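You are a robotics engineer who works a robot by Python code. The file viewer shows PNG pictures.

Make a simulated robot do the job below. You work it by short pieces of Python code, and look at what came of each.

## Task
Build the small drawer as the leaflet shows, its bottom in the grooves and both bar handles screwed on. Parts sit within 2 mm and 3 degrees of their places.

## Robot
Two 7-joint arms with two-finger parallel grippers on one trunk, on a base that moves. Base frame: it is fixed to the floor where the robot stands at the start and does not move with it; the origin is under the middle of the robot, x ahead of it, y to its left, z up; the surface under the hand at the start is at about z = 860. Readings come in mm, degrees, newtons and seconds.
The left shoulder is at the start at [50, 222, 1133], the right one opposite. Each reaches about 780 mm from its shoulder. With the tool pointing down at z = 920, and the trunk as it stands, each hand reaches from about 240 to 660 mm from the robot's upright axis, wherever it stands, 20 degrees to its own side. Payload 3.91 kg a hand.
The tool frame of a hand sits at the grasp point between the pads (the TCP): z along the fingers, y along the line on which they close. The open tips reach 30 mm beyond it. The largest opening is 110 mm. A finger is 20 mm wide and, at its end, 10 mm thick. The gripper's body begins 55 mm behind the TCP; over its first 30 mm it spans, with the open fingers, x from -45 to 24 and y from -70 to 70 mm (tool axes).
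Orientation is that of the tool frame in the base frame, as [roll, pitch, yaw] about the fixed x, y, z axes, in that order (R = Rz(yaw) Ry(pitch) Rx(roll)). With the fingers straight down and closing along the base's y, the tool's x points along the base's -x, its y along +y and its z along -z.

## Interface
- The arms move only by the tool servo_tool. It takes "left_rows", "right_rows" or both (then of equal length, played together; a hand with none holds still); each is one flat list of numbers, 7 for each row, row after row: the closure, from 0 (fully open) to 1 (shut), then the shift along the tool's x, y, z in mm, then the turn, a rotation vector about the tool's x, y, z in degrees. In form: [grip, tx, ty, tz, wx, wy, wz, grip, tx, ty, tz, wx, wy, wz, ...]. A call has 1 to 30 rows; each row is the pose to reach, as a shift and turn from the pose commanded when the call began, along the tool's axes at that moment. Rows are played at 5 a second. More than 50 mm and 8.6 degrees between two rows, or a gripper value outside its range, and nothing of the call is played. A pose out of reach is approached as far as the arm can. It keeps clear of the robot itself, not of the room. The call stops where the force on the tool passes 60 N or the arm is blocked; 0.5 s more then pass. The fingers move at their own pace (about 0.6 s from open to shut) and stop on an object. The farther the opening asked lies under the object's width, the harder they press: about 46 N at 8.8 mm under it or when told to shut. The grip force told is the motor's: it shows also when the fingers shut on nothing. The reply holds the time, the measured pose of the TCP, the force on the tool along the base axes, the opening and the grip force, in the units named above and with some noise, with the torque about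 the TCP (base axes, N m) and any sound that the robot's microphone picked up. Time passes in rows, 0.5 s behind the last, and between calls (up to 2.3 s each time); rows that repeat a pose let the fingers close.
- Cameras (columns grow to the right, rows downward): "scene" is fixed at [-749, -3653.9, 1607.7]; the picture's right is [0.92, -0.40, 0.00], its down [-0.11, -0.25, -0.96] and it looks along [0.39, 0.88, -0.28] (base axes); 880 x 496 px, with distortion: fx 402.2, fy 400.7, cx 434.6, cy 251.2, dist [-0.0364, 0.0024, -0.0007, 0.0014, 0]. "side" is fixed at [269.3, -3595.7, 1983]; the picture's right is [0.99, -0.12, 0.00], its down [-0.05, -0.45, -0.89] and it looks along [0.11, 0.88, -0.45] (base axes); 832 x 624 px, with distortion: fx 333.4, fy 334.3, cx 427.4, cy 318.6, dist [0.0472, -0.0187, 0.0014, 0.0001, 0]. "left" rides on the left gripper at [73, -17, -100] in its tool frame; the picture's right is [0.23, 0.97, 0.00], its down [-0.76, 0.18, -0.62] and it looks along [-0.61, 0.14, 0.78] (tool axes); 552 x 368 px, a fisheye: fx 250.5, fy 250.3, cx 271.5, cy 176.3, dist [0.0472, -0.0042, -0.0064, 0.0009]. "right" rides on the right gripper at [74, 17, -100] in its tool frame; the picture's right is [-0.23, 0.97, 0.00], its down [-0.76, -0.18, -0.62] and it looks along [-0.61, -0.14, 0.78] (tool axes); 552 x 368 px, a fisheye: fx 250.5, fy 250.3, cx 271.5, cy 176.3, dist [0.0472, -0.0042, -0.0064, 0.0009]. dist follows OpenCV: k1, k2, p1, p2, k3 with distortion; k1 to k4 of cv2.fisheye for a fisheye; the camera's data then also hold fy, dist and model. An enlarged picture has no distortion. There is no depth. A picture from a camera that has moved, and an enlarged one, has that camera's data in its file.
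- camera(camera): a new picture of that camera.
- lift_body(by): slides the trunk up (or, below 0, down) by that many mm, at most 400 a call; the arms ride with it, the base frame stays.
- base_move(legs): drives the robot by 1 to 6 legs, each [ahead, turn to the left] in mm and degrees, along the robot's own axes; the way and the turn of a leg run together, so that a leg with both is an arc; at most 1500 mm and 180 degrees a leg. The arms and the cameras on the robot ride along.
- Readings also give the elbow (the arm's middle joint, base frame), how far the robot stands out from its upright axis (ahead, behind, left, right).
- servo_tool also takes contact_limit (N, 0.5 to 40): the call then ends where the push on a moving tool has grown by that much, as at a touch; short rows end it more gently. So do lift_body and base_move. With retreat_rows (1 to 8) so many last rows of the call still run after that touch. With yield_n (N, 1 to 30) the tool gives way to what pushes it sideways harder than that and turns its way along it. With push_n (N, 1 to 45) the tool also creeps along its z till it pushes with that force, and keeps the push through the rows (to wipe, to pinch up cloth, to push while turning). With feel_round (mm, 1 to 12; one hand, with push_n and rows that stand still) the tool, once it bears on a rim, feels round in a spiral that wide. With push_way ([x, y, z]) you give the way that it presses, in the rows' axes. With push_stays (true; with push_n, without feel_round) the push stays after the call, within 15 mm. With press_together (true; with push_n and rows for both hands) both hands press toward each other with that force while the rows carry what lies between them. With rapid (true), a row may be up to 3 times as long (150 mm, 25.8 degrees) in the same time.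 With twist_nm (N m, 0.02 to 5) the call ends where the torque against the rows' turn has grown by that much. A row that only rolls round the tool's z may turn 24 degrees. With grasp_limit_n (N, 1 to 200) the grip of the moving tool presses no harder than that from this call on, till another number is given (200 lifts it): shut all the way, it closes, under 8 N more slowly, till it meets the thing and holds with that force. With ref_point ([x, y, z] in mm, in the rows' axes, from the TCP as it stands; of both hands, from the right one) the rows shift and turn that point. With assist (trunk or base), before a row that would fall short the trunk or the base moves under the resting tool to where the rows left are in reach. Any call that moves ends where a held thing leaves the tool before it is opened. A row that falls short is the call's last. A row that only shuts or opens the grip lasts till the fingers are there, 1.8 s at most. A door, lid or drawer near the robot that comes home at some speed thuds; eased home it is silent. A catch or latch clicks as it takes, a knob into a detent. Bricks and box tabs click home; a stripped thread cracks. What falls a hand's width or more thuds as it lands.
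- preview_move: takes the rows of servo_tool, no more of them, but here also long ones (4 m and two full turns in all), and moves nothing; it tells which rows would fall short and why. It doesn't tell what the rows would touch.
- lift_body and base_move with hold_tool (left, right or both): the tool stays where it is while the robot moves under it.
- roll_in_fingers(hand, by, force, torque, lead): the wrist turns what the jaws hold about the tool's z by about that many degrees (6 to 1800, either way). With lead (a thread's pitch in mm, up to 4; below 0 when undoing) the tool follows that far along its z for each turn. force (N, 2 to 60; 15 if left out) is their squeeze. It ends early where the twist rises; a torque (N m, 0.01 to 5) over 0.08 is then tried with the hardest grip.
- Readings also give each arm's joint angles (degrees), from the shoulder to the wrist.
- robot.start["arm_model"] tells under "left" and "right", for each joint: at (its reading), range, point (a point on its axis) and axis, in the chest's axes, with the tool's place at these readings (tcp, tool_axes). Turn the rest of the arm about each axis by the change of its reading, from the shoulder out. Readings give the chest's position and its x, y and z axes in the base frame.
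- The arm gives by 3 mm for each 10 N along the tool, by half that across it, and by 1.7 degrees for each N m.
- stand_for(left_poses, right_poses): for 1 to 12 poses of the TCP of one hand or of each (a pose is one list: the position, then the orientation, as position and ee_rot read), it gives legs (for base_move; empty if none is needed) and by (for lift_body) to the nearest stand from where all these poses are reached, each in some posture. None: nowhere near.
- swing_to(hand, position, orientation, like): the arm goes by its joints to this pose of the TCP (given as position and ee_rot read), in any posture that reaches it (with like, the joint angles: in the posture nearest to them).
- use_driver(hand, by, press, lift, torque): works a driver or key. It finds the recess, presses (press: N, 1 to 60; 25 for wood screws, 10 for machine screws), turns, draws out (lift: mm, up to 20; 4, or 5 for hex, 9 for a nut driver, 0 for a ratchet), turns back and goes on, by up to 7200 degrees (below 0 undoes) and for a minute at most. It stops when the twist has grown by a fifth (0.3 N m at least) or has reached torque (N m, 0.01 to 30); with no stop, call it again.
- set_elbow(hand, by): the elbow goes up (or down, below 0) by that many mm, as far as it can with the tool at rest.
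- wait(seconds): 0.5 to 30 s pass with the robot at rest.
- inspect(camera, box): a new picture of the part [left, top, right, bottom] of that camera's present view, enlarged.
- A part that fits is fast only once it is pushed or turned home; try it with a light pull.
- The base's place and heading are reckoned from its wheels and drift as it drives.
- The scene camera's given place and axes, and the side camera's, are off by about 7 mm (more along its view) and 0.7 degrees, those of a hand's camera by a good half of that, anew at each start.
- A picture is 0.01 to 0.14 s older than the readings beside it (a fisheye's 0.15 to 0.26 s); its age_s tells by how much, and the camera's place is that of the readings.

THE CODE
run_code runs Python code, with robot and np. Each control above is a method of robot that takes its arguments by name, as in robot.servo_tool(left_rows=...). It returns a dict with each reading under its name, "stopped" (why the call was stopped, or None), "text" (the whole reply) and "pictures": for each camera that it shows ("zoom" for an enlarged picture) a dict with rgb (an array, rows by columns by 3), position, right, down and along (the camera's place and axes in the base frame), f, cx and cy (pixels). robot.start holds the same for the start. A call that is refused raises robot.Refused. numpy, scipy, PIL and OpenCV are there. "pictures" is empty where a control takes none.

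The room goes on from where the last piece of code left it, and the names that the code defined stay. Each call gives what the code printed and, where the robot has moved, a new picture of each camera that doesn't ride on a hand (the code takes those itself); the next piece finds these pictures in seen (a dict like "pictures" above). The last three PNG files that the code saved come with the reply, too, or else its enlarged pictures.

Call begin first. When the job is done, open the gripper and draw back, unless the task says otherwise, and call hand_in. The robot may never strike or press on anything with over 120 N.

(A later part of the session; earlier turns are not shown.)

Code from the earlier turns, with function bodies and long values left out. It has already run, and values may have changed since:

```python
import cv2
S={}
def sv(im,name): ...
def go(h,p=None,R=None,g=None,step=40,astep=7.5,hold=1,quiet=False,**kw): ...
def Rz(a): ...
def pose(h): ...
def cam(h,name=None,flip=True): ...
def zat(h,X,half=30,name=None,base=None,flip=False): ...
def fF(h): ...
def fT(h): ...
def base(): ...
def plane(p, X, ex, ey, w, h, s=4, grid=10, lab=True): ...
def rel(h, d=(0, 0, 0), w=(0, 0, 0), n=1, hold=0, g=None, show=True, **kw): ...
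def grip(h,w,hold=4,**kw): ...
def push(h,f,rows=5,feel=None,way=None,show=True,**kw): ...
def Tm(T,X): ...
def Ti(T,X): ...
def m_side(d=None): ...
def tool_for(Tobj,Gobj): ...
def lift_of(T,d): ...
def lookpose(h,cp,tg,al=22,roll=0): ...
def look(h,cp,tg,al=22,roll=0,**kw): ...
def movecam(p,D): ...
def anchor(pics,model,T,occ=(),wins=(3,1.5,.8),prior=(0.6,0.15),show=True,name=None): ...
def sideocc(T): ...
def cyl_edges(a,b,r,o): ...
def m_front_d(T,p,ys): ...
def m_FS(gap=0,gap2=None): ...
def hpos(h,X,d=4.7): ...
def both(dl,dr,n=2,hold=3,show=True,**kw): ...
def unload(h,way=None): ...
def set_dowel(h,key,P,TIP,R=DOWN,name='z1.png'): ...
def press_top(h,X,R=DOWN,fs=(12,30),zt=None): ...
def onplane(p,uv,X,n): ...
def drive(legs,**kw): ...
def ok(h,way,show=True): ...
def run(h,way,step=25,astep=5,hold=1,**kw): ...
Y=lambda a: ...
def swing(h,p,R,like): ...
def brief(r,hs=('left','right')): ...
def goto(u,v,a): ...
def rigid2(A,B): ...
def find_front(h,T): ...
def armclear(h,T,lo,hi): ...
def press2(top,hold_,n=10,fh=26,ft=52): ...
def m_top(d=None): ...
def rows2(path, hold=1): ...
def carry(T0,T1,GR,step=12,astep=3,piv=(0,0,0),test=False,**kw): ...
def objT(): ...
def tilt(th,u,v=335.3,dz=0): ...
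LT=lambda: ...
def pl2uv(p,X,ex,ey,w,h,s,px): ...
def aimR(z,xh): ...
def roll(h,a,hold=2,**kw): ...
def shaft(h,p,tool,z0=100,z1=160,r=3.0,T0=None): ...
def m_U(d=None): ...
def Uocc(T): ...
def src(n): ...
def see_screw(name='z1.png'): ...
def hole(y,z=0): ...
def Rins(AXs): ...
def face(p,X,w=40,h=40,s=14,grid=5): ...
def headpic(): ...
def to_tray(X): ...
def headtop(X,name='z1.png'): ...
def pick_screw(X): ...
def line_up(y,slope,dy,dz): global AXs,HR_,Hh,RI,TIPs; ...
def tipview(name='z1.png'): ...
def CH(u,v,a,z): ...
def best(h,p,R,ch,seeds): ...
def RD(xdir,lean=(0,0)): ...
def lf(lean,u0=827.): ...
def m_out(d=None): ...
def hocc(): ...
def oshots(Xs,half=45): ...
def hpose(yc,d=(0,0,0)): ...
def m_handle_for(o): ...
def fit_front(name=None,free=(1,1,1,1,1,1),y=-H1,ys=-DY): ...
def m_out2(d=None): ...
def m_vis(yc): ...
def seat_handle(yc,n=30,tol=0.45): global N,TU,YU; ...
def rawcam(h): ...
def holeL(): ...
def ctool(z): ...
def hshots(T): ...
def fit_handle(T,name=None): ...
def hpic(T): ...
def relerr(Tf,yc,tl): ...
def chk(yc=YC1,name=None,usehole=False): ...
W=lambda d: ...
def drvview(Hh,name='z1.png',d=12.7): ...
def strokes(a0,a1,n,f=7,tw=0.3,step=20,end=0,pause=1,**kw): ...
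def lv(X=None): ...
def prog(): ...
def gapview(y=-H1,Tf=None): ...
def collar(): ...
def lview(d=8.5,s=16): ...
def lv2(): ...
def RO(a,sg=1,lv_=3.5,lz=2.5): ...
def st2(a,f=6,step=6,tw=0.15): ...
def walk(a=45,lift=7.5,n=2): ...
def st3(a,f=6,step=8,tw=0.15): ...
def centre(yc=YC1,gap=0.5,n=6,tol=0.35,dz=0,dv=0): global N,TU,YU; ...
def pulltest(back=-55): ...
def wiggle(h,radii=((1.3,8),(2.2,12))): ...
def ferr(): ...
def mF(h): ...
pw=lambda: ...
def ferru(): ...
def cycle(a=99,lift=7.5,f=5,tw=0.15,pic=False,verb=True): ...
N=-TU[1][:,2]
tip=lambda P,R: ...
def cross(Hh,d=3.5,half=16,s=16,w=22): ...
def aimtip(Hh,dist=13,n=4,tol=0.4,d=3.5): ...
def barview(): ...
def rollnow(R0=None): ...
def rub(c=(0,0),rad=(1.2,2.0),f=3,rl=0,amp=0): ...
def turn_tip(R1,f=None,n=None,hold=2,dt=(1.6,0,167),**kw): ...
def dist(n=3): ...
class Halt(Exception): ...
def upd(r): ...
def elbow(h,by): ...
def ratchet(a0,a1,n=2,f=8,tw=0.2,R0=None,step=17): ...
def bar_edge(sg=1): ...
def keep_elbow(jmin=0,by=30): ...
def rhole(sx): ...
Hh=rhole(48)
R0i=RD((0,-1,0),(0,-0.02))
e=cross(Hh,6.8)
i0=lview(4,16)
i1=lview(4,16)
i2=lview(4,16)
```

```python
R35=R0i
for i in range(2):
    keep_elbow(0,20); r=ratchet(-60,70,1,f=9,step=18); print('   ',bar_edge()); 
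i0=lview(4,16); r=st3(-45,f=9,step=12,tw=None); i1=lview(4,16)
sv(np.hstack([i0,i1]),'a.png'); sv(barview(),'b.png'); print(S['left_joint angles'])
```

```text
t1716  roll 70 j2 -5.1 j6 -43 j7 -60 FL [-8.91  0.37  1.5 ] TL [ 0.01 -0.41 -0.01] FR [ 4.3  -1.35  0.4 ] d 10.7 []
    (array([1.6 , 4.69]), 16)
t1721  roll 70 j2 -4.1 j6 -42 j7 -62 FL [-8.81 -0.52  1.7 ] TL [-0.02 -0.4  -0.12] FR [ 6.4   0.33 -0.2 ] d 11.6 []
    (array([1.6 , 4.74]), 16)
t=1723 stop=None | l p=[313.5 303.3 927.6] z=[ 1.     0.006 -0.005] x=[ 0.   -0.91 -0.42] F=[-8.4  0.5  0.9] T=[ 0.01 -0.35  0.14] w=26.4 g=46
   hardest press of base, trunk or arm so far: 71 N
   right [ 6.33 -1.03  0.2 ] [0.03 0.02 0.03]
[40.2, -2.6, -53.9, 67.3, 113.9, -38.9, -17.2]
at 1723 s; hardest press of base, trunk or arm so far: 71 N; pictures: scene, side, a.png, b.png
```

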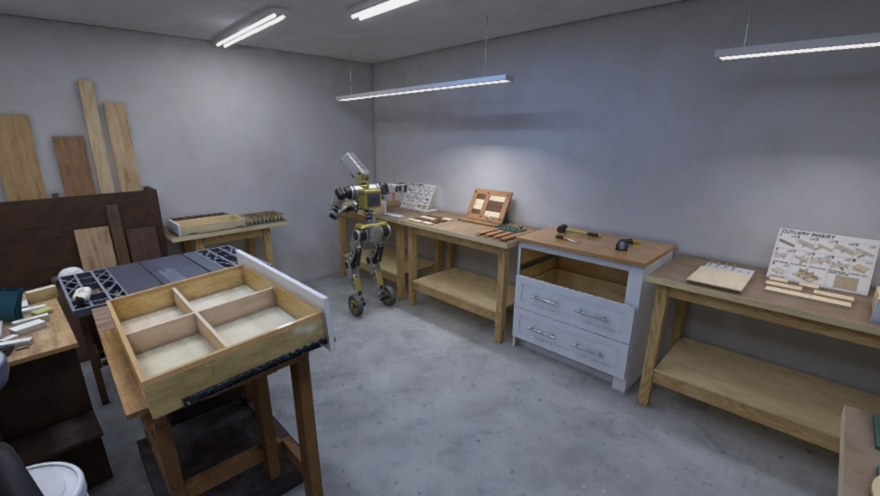

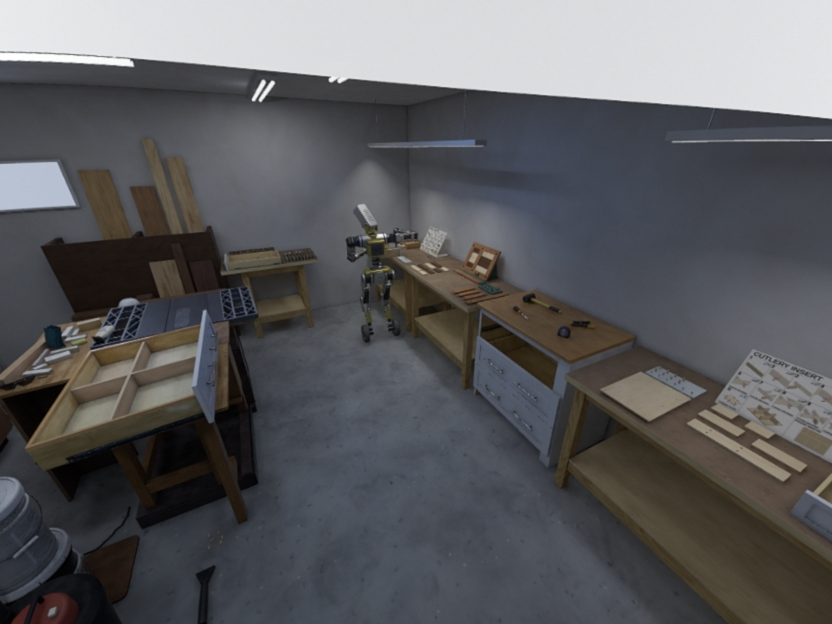

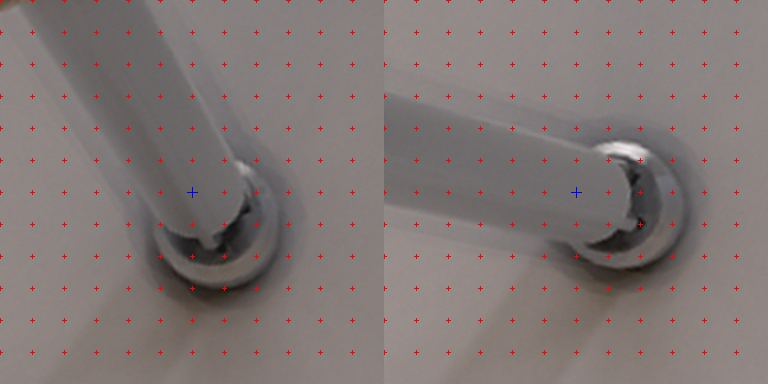

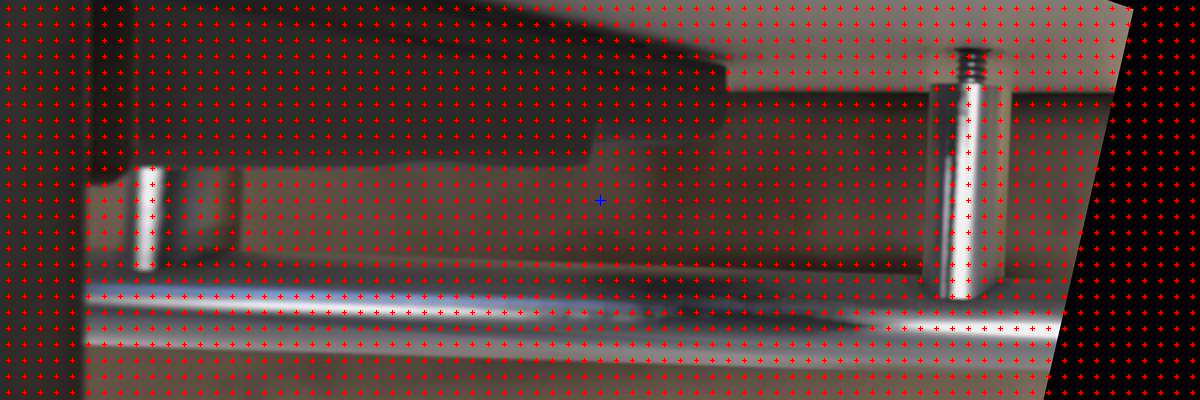

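```python
def dist(n=3):
    d=[]
    for i in range(n):
        a=cam('left'); b=cam('right'); d.append(-Ti(ctool(b),Tm(ctool(a),(1.6,0,167)))[1])
    return np.round(np.mean(d),1)
elbow('left',45); print(dist(6))
r=st3(45,f=11.5,step=9); print(dist(6),bar_edge()); i0=lview(4,16)
r=st3(-45,f=11.5,step=9,tw=None); i1=lview(4,16); print(dist(6),bar_edge())
sv(np.hstack([i0,i1]),'a.png'); print(S['left_joint angles'])
```

```text
t=1724 stop=None | l p=[313.6 303.3 927.6] z=[ 1.     0.004 -0.005] x=[ 0.   -0.91 -0.42] F=[-8.   0.7  0.5] T=[-0.01 -0.23  0.06] w=26.4 g=46
   hardest press of base, trunk or arm so far: 71 N
[51.8, 3.1, -74.2, 67.2, 147.0, -28.7, -33.0] [-163.3, 102.9, 961.8]
9.2
t=1726 stop=None | l p=[316.  301.8 929. ] z=[ 1.     0.003 -0.002] x=[-0.   -0.35 -0.94] F=[-9.1 -0.1  1.1] T=[ 0.01 -0.17 -0.01] w=26.4 g=46
   hardest press of base, trunk or arm so far: 71 N
   right [9.96 1.06 2.3 ] [-0.48  0.17  0.  ]
10.5 (array([1.61, 4.89]), 16)
t=1727 stop=None | l p=[316.9 303.6 927.8] z=[ 1.     0.004 -0.009] x=[ 0.   -0.91 -0.42] F=[-9.9  0.6  1.3] T=[ 0.02 -0.17  0.09] w=26.4 g=46
   hardest press of base, trunk or arm so far: 71 N
   right [10.31 -1.2  -0.6 ] [ 0.05  0.16 -0.14]
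9.9 (array([1.67, 4.65]), 17)
[49.6, 1.9, -70.1, 66.8, 138.6, -30.3, -28.0]
at 1727 s; hardest press of base, trunk or arm so far: 71 N; pictures: scene, side, a.png
```

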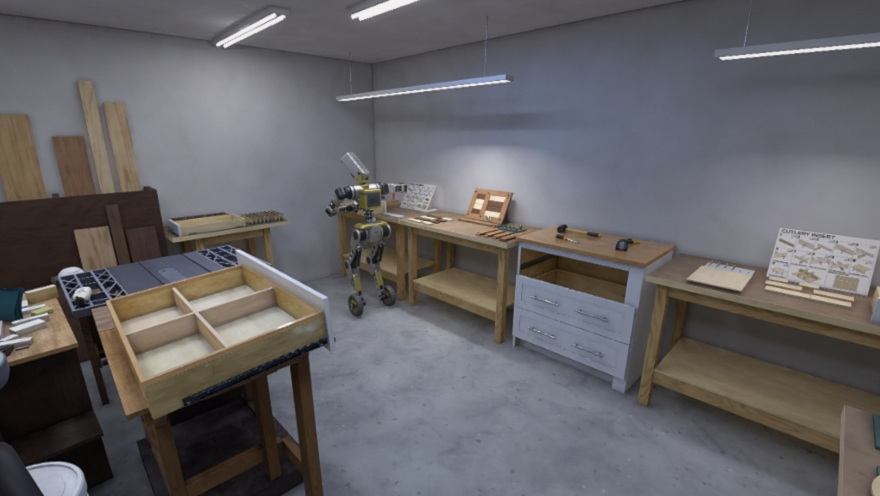

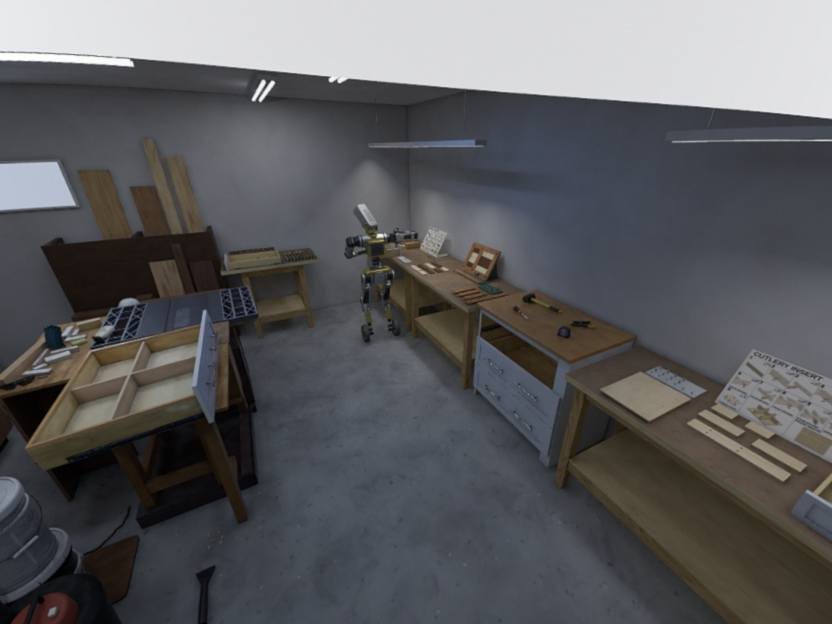

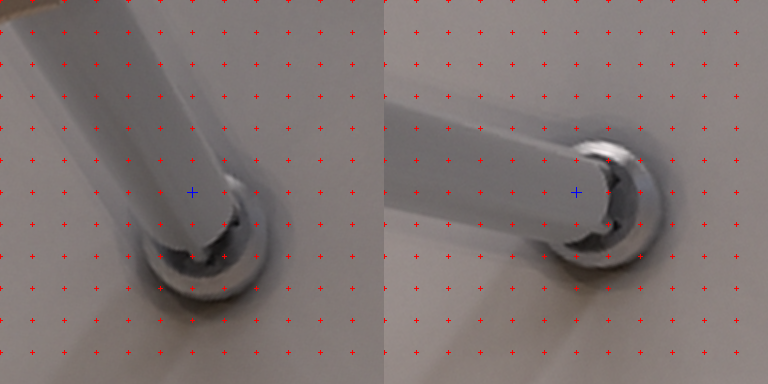

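```python
r=st3(70,f=8,step=10); print(S['left_joint angles'])
unload('left'); r=rel('left',-N*35,n=4,hold=1)
r=go('left',tip(Hh-N*40,R0i),R0i,step=20,astep=8,hold=1); print(S['left_joint angles'])
r=grip('right',27,hold=3)
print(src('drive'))
r=upd(robot.base_move(legs=[[0,-20]],hold_tool='both',contact_limit=10)); brief(r); print(base(),S['left_joint angles'],S['right_joint angles'])
b=cam('right','a.png')
```

```text
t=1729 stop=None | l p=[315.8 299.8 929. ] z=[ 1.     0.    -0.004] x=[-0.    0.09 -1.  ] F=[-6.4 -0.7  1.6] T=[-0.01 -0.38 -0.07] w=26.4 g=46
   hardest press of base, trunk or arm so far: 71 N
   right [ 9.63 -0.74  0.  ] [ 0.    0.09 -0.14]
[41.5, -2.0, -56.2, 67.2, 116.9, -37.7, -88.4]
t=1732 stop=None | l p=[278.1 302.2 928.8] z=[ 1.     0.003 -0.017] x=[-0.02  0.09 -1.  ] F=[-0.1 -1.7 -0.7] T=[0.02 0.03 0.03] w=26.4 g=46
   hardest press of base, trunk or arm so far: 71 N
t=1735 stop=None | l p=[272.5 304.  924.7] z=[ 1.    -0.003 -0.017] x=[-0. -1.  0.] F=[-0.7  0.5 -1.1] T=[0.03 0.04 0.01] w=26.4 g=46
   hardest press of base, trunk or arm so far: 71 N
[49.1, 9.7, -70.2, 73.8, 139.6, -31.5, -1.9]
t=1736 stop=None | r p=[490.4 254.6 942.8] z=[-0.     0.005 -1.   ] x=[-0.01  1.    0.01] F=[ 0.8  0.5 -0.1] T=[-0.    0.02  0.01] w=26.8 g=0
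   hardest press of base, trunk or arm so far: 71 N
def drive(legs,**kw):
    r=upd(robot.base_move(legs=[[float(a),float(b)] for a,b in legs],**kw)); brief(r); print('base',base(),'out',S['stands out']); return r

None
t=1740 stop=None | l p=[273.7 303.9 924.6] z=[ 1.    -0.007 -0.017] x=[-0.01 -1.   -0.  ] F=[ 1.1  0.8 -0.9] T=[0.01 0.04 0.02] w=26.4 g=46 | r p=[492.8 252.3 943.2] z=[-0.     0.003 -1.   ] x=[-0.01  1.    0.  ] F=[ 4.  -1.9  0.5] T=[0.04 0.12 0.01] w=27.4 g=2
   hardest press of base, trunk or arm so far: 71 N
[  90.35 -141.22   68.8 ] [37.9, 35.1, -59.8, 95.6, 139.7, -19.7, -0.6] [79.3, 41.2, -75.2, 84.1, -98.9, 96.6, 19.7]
at 1740 s; hardest press of base, trunk or arm so far: 71 N; pictures: scene, side, a.png
```

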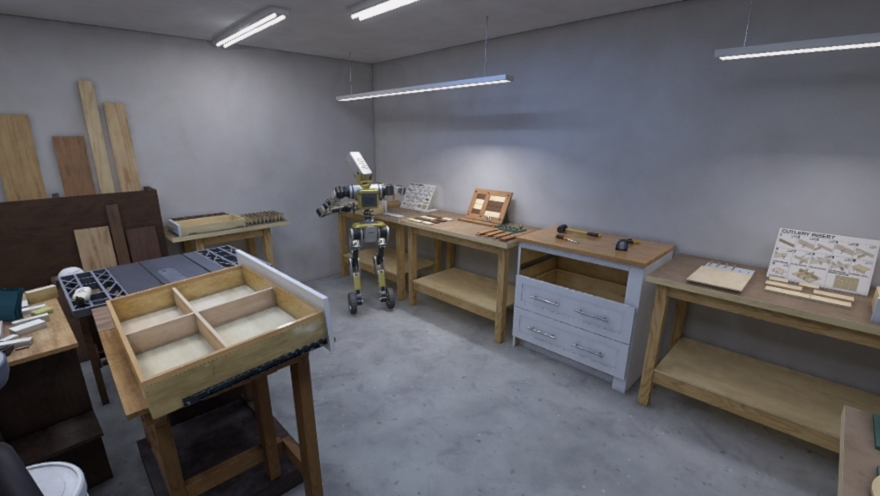

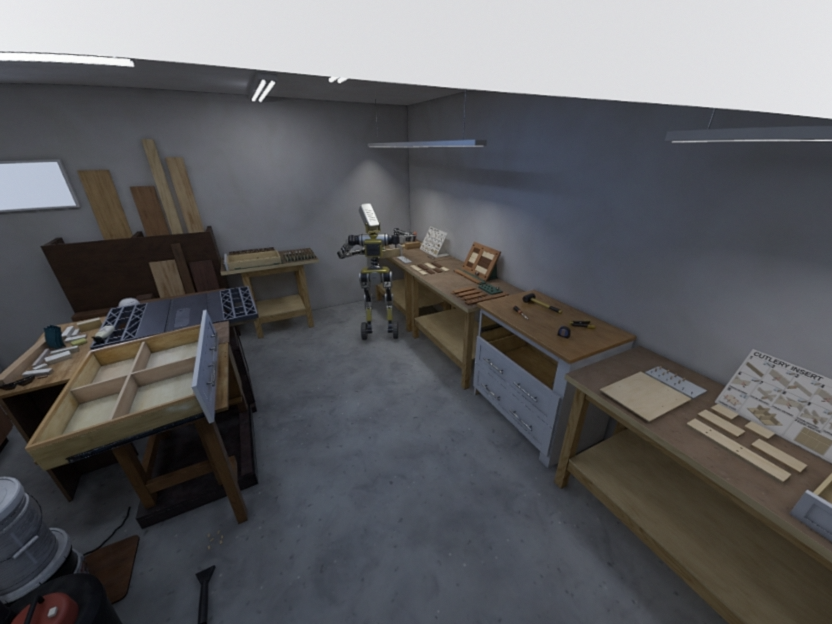

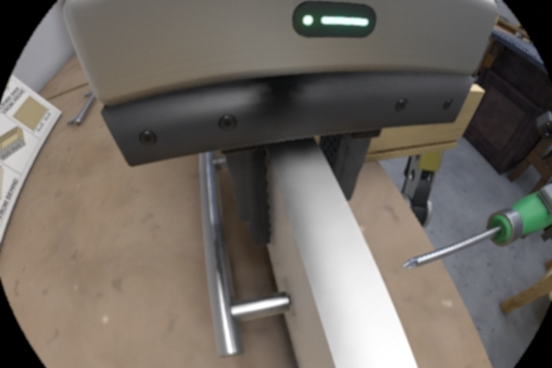

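```python
def board_off(h='right',zt=-39.5,name=None):
    b=cam(h); tl=ctool(b); z=zat(h,Tm(tl,(45,0,zt)),100,base=b); s=14
    im=plane(z,Tm(tl,(45,0,zt)),tl[1][:,1],tl[1][:,0],44,44,s,0); g=cv2.GaussianBlur(im.astype(np.float32),(0,0),1.5); out=[]
    for r0 in (4,38):
        p=g[int(r0*s)-14:int(r0*s)+14].mean(0); d=np.linalg.norm(np.gradient(p,axis=0),axis=1)
        k=int(18.1*s); sc=d[:-k]+d[k:]; sc[:20]=0; sc[-20:]=0; i=int(np.argmax(np.minimum(d[:-k]+0,40)+np.minimum(d[k:],40)))
        a=i-6+np.argmax(d[max(i-6,0):i+7]); c=i+k-6+np.argmax(d[i+k-6:i+k+7]); out.append((a/s-22,c/s-22))
    if name: sv(im,name)
    out=np.array(out); m=out.mean(1); ang=np.degrees((m[1]-m[0])/34); y0=m[0]-27*(m[1]-m[0])/34
    print('edges',np.round(out,1).tolist(),'middle at tcp %.1f angle %.1f'%(y0,ang)); return y0,ang
r=rel('right',(4,0,0),n=2,hold=3); board_off(name='a.png')
```

```text
t=1741 stop=None | r p=[496.7 251.1 943. ] z=[-0.     0.002 -1.   ] x=[-0.01  1.    0.  ] F=[ 0.5  0.1 -0.8] T=[-0.03 -0.03  0.  ] w=27.0 g=0
   hardest press of base, trunk or arm so far: 71 N
edges [[-8.9, 9.4], [-8.9, 9.4]] middle at tcp 0.3 angle -0.1
at 1741 s; hardest press of base, trunk or arm so far: 71 N; pictures: scene, side, a.png
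```

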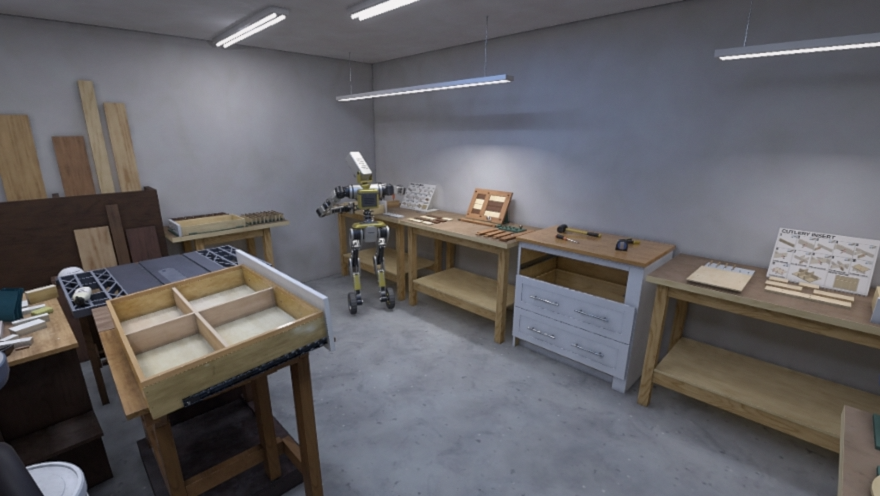

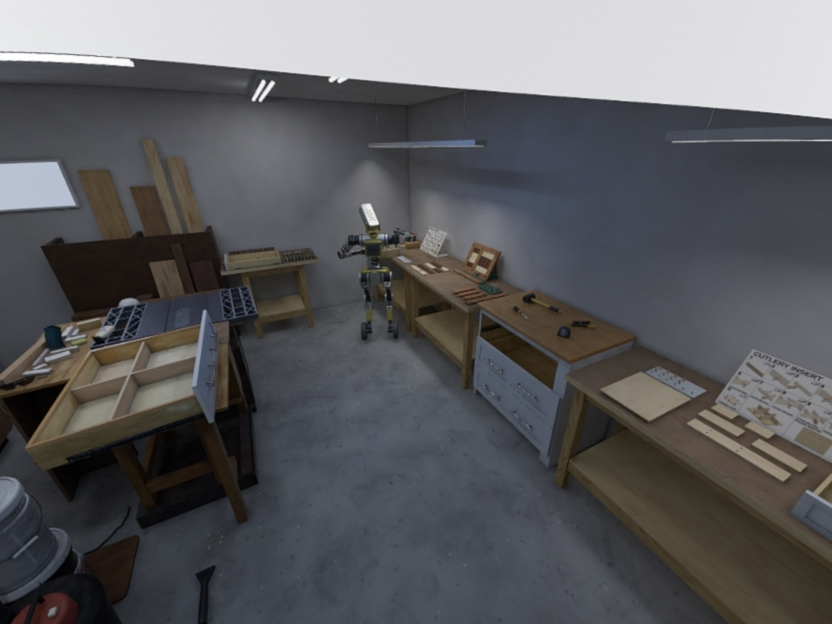

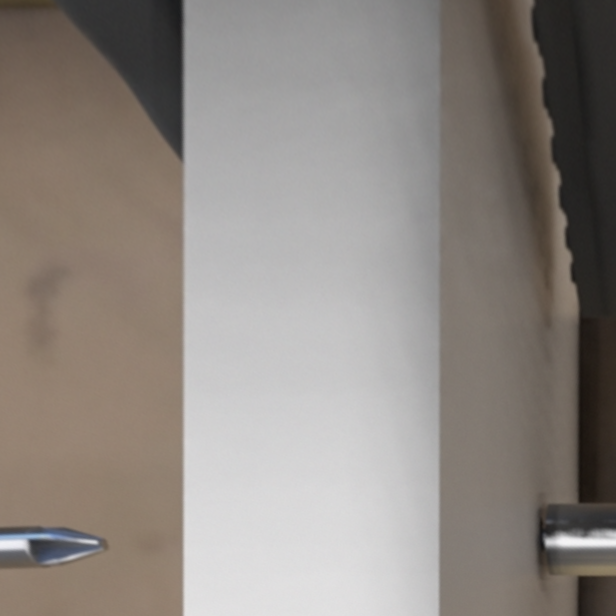

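```python
r=grip('right',19,hold=2); r=grip('right',0,hold=4)
Hh=rhole(48); print(Hh,bar_edge())
r=go('left',tip(Hh-N*24,R0i),R0i,step=20,hold=3,contact_limit=3)
e=aimtip(Hh,dist=16,d=6.8,tol=0.5); sv(cross.im,'a.png'); print(S['left_joint angles'])
r=rel('left',W((e[0]-5,e[1],e[2])),n=2,hold=2,contact_limit=3)
r=upd(robot.use_driver(hand='left',by=360,press=6,lift=8,torque=0.3)); brief(r); print(S['left_joint angles'],dist(),bar_edge(),rollnow(R0i))
sv(lview(5,20),'b.png')
```

```text
t=1742 stop=None | r p=[497. 251. 943.] z=[-0.     0.002 -1.   ] x=[-0.01  1.    0.  ] F=[1.4 0.4 0.1] T=[-0.04  0.05 -0.01] w=18.8 g=1
   hardest press of base, trunk or arm so far: 71 N
t=1744 stop=None | r p=[497.2 251.  943. ] z=[-0.     0.002 -1.   ] x=[-0.01  1.    0.  ] F=[ 1.1 -0.1 -0.2] T=[-0.02 -0.03  0.15] w=17.7 g=46
   hardest press of base, trunk or arm so far: 71 N
[486.1  299.44 923.44] (array([1.37, 1.07]), 16)
t=1745 stop=None | l p=[296.1 300.4 926.9] z=[ 1.    -0.    -0.021] x=[-0. -1.  0.] F=[-0.6  0.  -0.6] T=[-0.03  0.07 -0.02] w=26.4 g=46
   hardest press of base, trunk or arm so far: 71 N
cross q=0.80 ang 20  head-tip [17.31  0.71  0.71]
cross q=0.80 ang 20  head-tip [16.47  0.52  0.78]
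cross q=0.85 ang 20  head-tip [14.84 -1.48 -0.24]
cross q=0.79 ang 20  head-tip [15.85  0.12  0.39]
[40.2, 32.0, -62.1, 94.1, 137.6, -16.9, 1.6]
t=1751 stop=None | l p=[307.4 300.1 927. ] z=[ 1.    -0.    -0.021] x=[-0. -1.  0.] F=[ 0.1  0.7 -0.4] T=[0.01 0.02 0.  ] w=26.4 g=46
   hardest press of base, trunk or arm so far: 71 N
t=1795 stop=None | l p=[317.  299.6 924.8] z=[1.   0.01 0.02] x=[ 0.02 -0.57 -0.82] F=[-2.2 -0.3 -0.6] T=[0.01 0.01 0.01] w=26.4 g=46 | r p=[498.9 252.6 943.6] z=[-0.     0.002 -1.   ] x=[-0.01  1.    0.  ] F=[3.3 0.6 0.9] T=[-0.03  0.04  0.09] w=17.7 g=46
   hardest press of base, trunk or arm so far: 71 N / turned: 359.0
[22.8, 13.0, -33.6, 90.1, 98.4, -36.0, -35.8] 11.7 (array([1.47, 1.87]), 16) 54.89893953319684
at 1795 s; hardest press of base, trunk or arm so far: 71 N; pictures: scene, side, a.png, b.png
```

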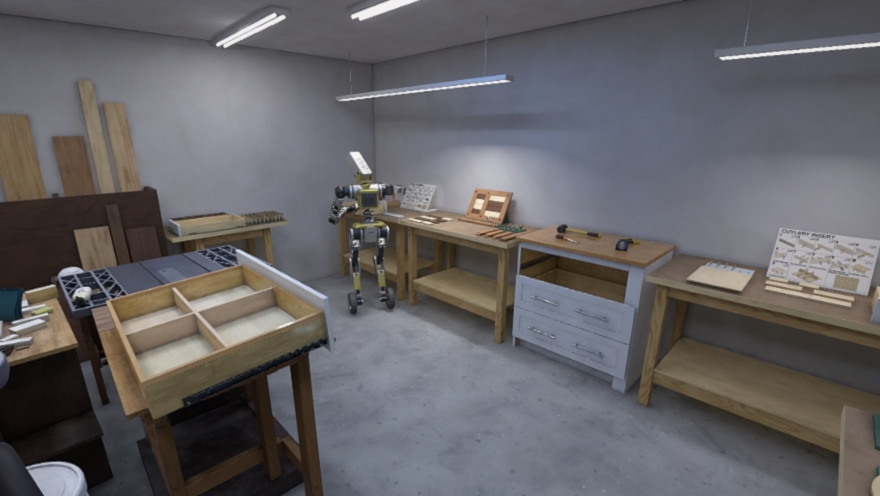

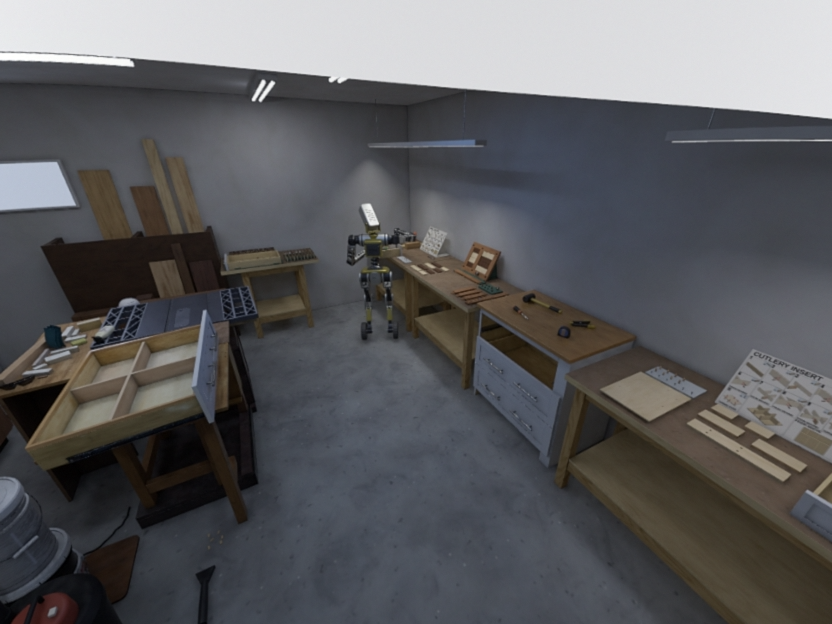

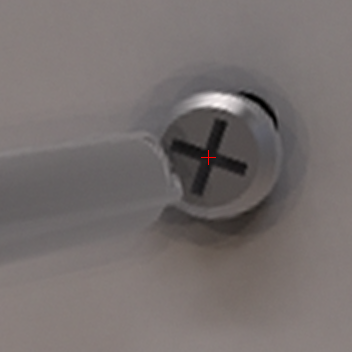

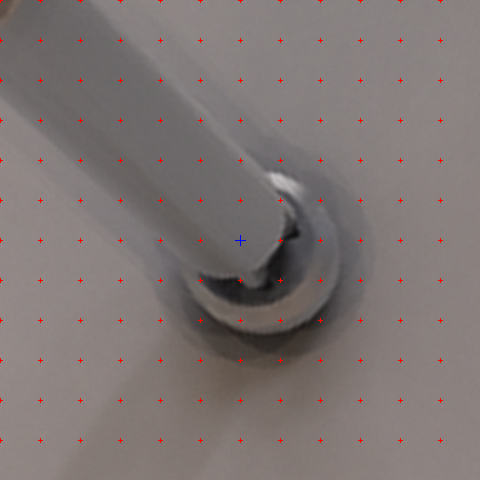

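```python
turn_tip(R0i@Rz(55),f=6)
r=push('left',9,rows=5,show=False); print(dist(),bar_edge()); i0=lview(4,16)
r=st3(-45,f=9,step=9,tw=None); i1=lview(4,16)
for i in range(3):
    keep_elbow(5,25); r=ratchet(-55,65,1,f=9,step=18); print('   ',bar_edge())
    if r['stopped']: break
sv(np.hstack([i0,i1]),'a.png'); sv(barview(),'b.png')
```

```text
t=1796 stop=None | l p=[319.  300.3 932.8] z=[ 1.     0.003 -0.025] x=[-0.02 -0.57 -0.82] F=[-3.6 -0.4 -0.7] T=[ 0.04  0.09 -0.06] w=26.4 g=46
   hardest press of base, trunk or arm so far: 71 N
8.0 (array([1.56, 3.95]), 16)
t=1799 stop=None | l p=[322.4 301.5 930.1] z=[ 1.     0.003 -0.027] x=[-0.   -0.98 -0.18] F=[-10.7   0.2  -1.7] T=[ 0.    0.09 -0.04] w=26.4 g=46
   hardest press of base, trunk or arm so far: 71 N
   right [ 9.95 -1.6  -0.2 ] [ 0.08  0.22 -0.06]
t1802  roll 65 j2 12.6 j6 -38 j7 -40 FL [-9.91 -0.33  1.2 ] TL [-0.   -0.24 -0.13] FR [ 9.3  -0.19 -0.1 ] d 10.4 []
    (array([1.58, 4.77]), 16)
t1806  roll 65 j2 11.5 j6 -39 j7 -40 FL [-9.77 -1.12  0.8 ] TL [-0.01 -0.22 -0.26] FR [ 7.8 -0.5 -0.5] d 9.7 []
    (array([1.58, 4.75]), 16)
t1809  roll 65 j2 10.8 j6 -40 j7 -40 FL [-9.12 -0.51  0.9 ] TL [ 0.   -0.29 -0.15] FR [8.42 0.34 0.6 ] d 9.5 []
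    (array([1.69, 4.63]), 17)
at 1809 s; hardest press of base, trunk or arm so far: 71 N; pictures: scene, side, a.png, b.png
```

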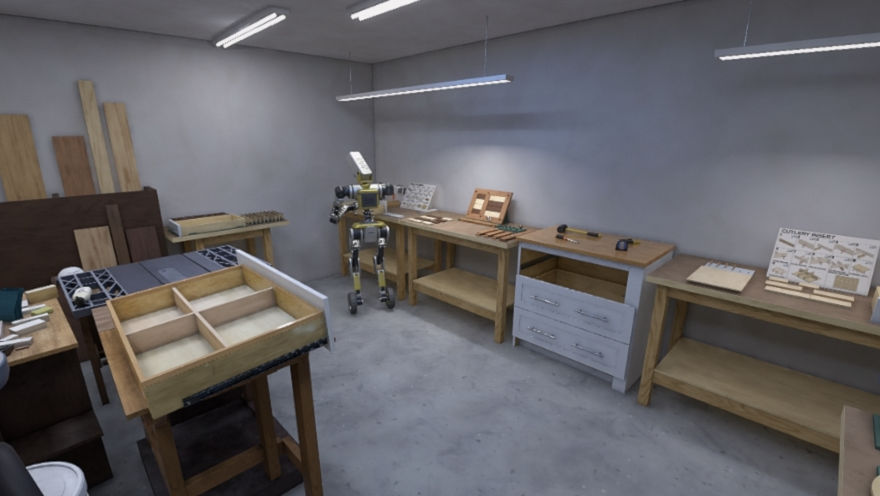

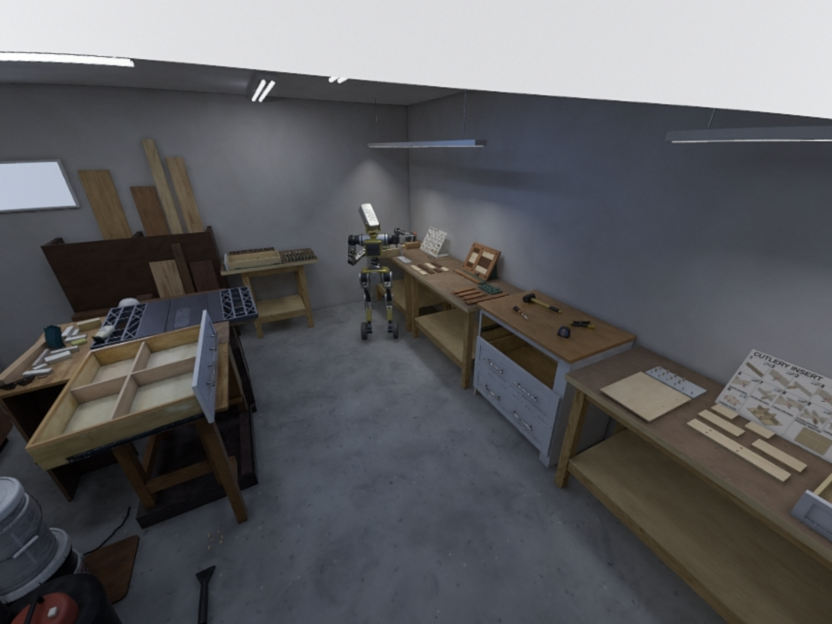

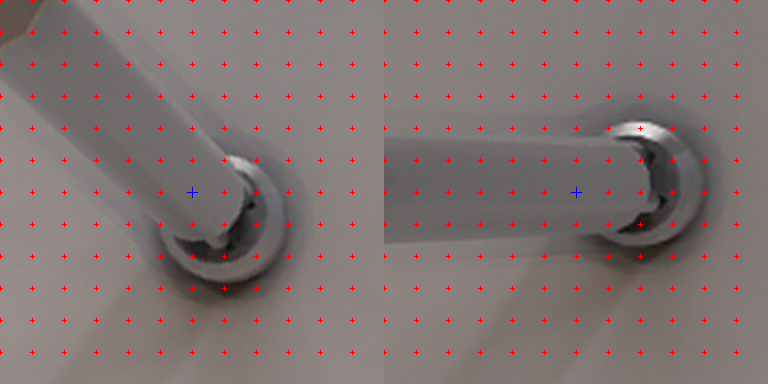

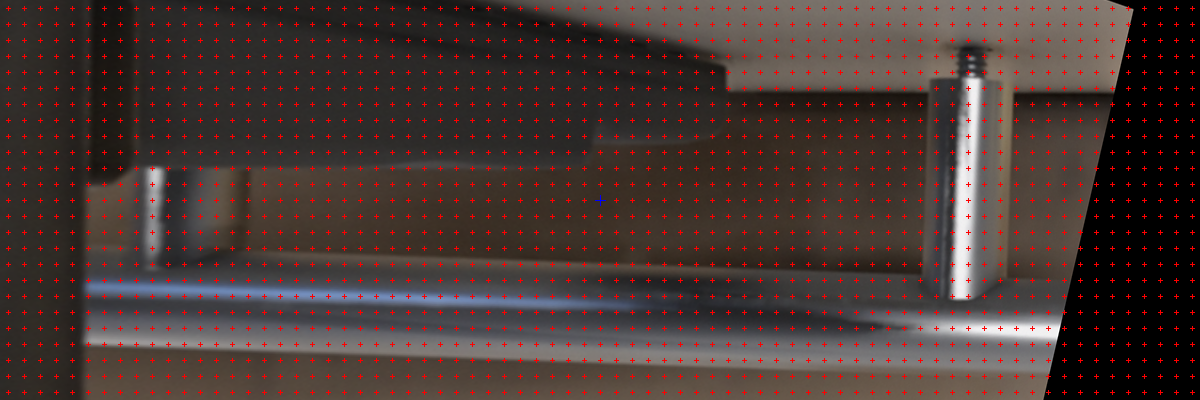

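```python
unload('left'); r=rel('left',-N*9,n=3,hold=1,show=False)
r=roll('left',-rollnow(R0i)); r=rel('left',-N*9,n=2,hold=2,show=False)
e=aimtip(Hh,dist=16,d=6.2,tol=0.7)
r=rel('left',W((e[0]-5,e[1],e[2])),n=2,hold=2,contact_limit=3)
r=upd(robot.use_driver(hand='left',by=720,press=5,lift=7,torque=0.3)); brief(r); print(S['left_joint angles'],dist(),bar_edge(),rollnow(R0i))
sv(lview(5,20),'b.png')
```

```text
cross q=0.50 ang 0  head-tip [ 9.48 -0.4  -1.26]
no cross
Traceback (most recent call last):
  File "code224", line 4, in <module>
    r=rel('left',W((e[0]-5,e[1],e[2])),n=2,hold=2,contact_limit=3)
                    ~^^^
TypeError: 'NoneType' object is not subscriptable
at 1815 s; hardest press of base, trunk or arm so far: 71 N; pictures: scene, side, 3321_zoom.png
```

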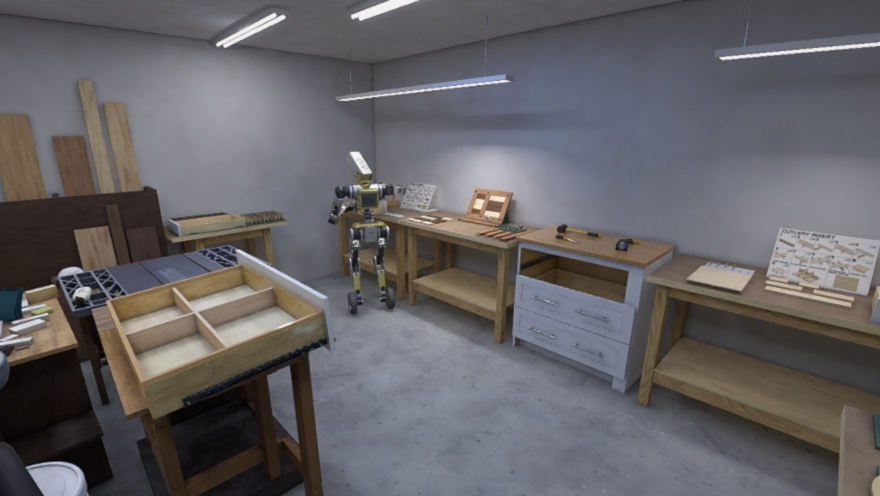

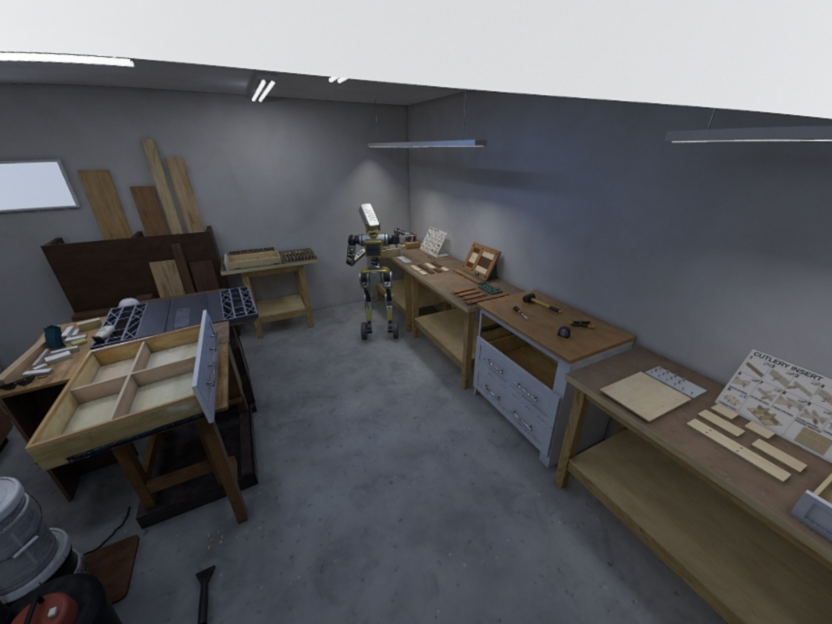

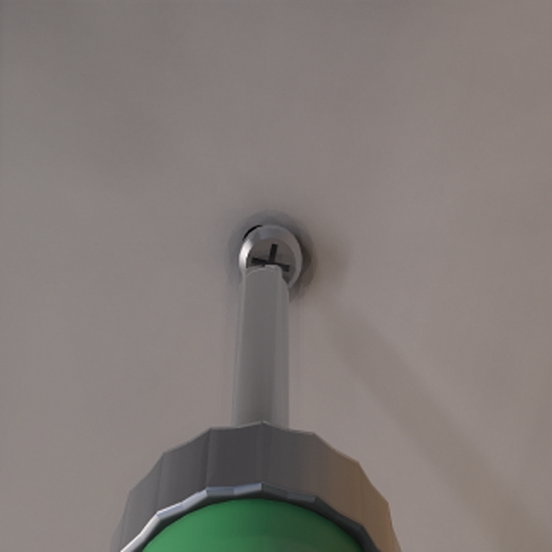

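```python
r=rel('left',-N*7,n=2,hold=2,show=False)
e=aimtip(Hh,dist=16,d=6.2,tol=0.7)
r=rel('left',W((e[0]-5,e[1],e[2])),n=2,hold=2,contact_limit=3)
r=upd(robot.use_driver(hand='left',by=720,press=5,lift=7,torque=0.3)); brief(r); print(S['left_joint angles'],dist(),bar_edge(),rollnow(R0i))
sv(lview(5,20),'b.png')
```

```text
cross q=0.73 ang 0  head-tip [16.71 -0.54 -1.94]
cross q=0.64 ang 0  head-tip [15.99  0.91  0.17]
cross q=0.74 ang 0  head-tip [16.94 -0.03 -0.45]
t=1820 stop=None | l p=[309.  300.8 929.1] z=[ 1.     0.002 -0.021] x=[ 0. -1.  0.] F=[ 0.1  0.5 -1.3] T=[0.01 0.03 0.01] w=26.4 g=47
   hardest press of base, trunk or arm so far: 71 N
t=1875 stop=None | l p=[311.9 298.6 924.6] z=[ 1.    -0.016  0.008] x=[ 0.02  0.92 -0.4 ] F=[ 0.1 -0.6 -0.5] T=[-0.01  0.04  0.01] w=26.4 g=46 | r p=[499.6 253.  942.2] z=[-0.     0.002 -1.   ] x=[-0.  1.  0.] F=[ 3.6 -0.4  0.7] T=[-0.02  0.01 -0.22] w=17.7 g=46
   hardest press of base, trunk or arm so far: 71 N / turned: 675.0
[19.7, 7.9, -25.9, 90.2, 91.4, -44.8, -136.2] 17.4 (array([1.38, 1.34]), 16) 156.61525258653737
at 1875 s; hardest press of base, trunk or arm so far: 71 N; pictures: scene, side, b.png
```

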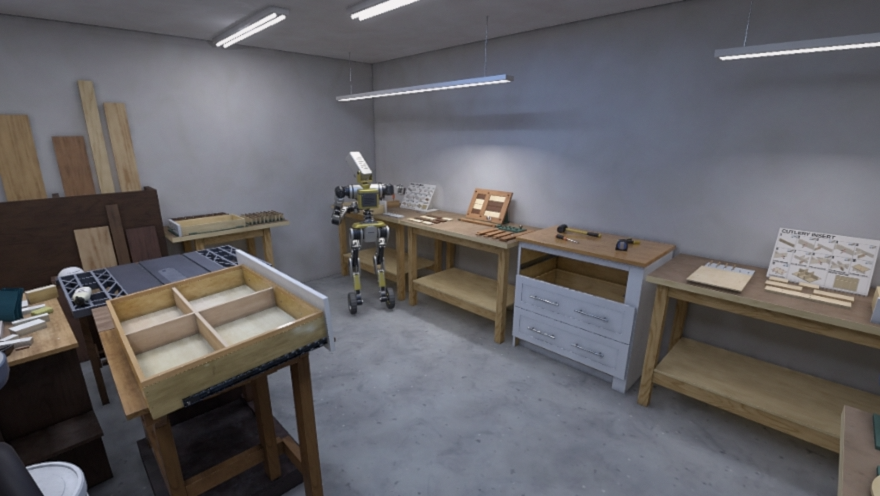

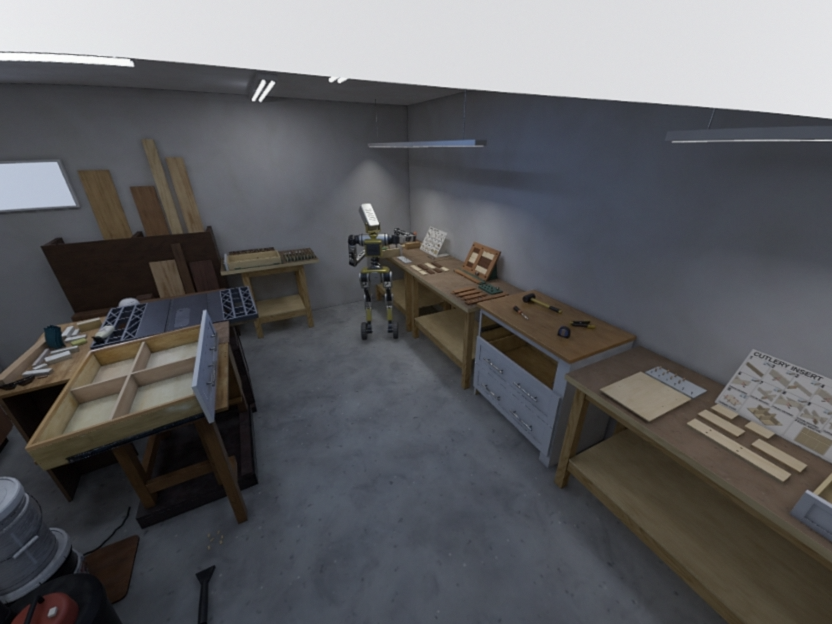

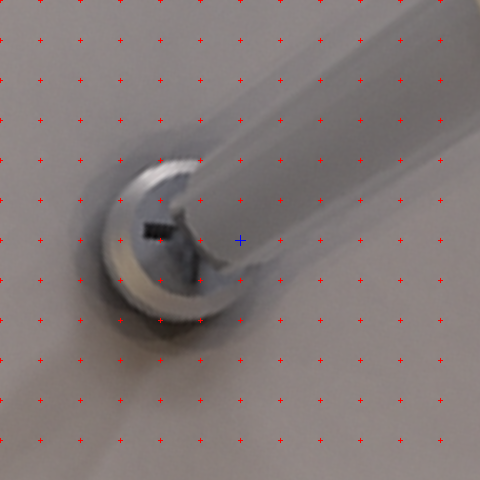

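```python
def seat(Hh,d,R0,a0=-45,a1=55,f=4,tol=0.5):
    e=aimtip(Hh,dist=16,d=d,tol=tol)
    rel('left',W((e[0]-3,e[1],e[2])),n=2,hold=2,contact_limit=3,show=False)
    push('left',3,rows=6,show=False); d0=dist()
    c=rollnow(R0); strokes(a0-c,a1-c,1,f=f,tw=0.15,step=6,end=None); print('seat',d0,dist(),fF('left'),fT('left'))
r=rel('left',-N*14,n=2,hold=1,show=False); r=roll('left',-rollnow(R0i)); r=go('left',tip(Hh-N*22,R0i),R0i,hold=3)
seat(Hh,5,R0i)
r=push('left',9,rows=5,show=False); print(dist(),bar_edge()); i0=lview(4,16)
r=st3(-45,f=9,step=9,tw=None); i1=lview(4,16); print(dist(),bar_edge())
sv(np.hstack([i0,i1]),'a.png'); sv(barview(),'b.png')
```

```text
t=1879 stop=None | l p=[296.9 301.4 925.1] z=[ 1.    -0.    -0.016] x=[ 0. -1.  0.] F=[-0.5  0.5 -1.1] T=[0.02 0.03 0.02] w=26.4 g=46
   hardest press of base, trunk or arm so far: 71 N
cross q=0.83 ang 5  head-tip [17.43 -0.52  2.88]
cross q=0.72 ang 5  head-tip [15.55  0.12  1.19]
cross q=0.67 ang 5  head-tip [15.92  0.19 -0.16]
seat 14.8 10.7 [-4.37 -0.01  1.3 ] [-0.   -0.24  0.  ]
9.8 (array([1.44, 3.03]), 16)
t=1894 stop=None | l p=[321.  301.7 926.3] z=[ 1.     0.01  -0.015] x=[ 0.01 -0.99 -0.17] F=[-9.8  1.8 -1.1] T=[0.02 0.   0.07] w=26.4 g=46
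   hardest press of base, trunk or arm so far: 71 N
   right [ 5.05 -0.45  0.4 ] [ 0.06  0.07 -0.17]
10.6 (array([1.44, 3.1 ]), 16)
at 1894 s; hardest press of base, trunk or arm so far: 71 N; pictures: scene, side, a.png, b.png
```

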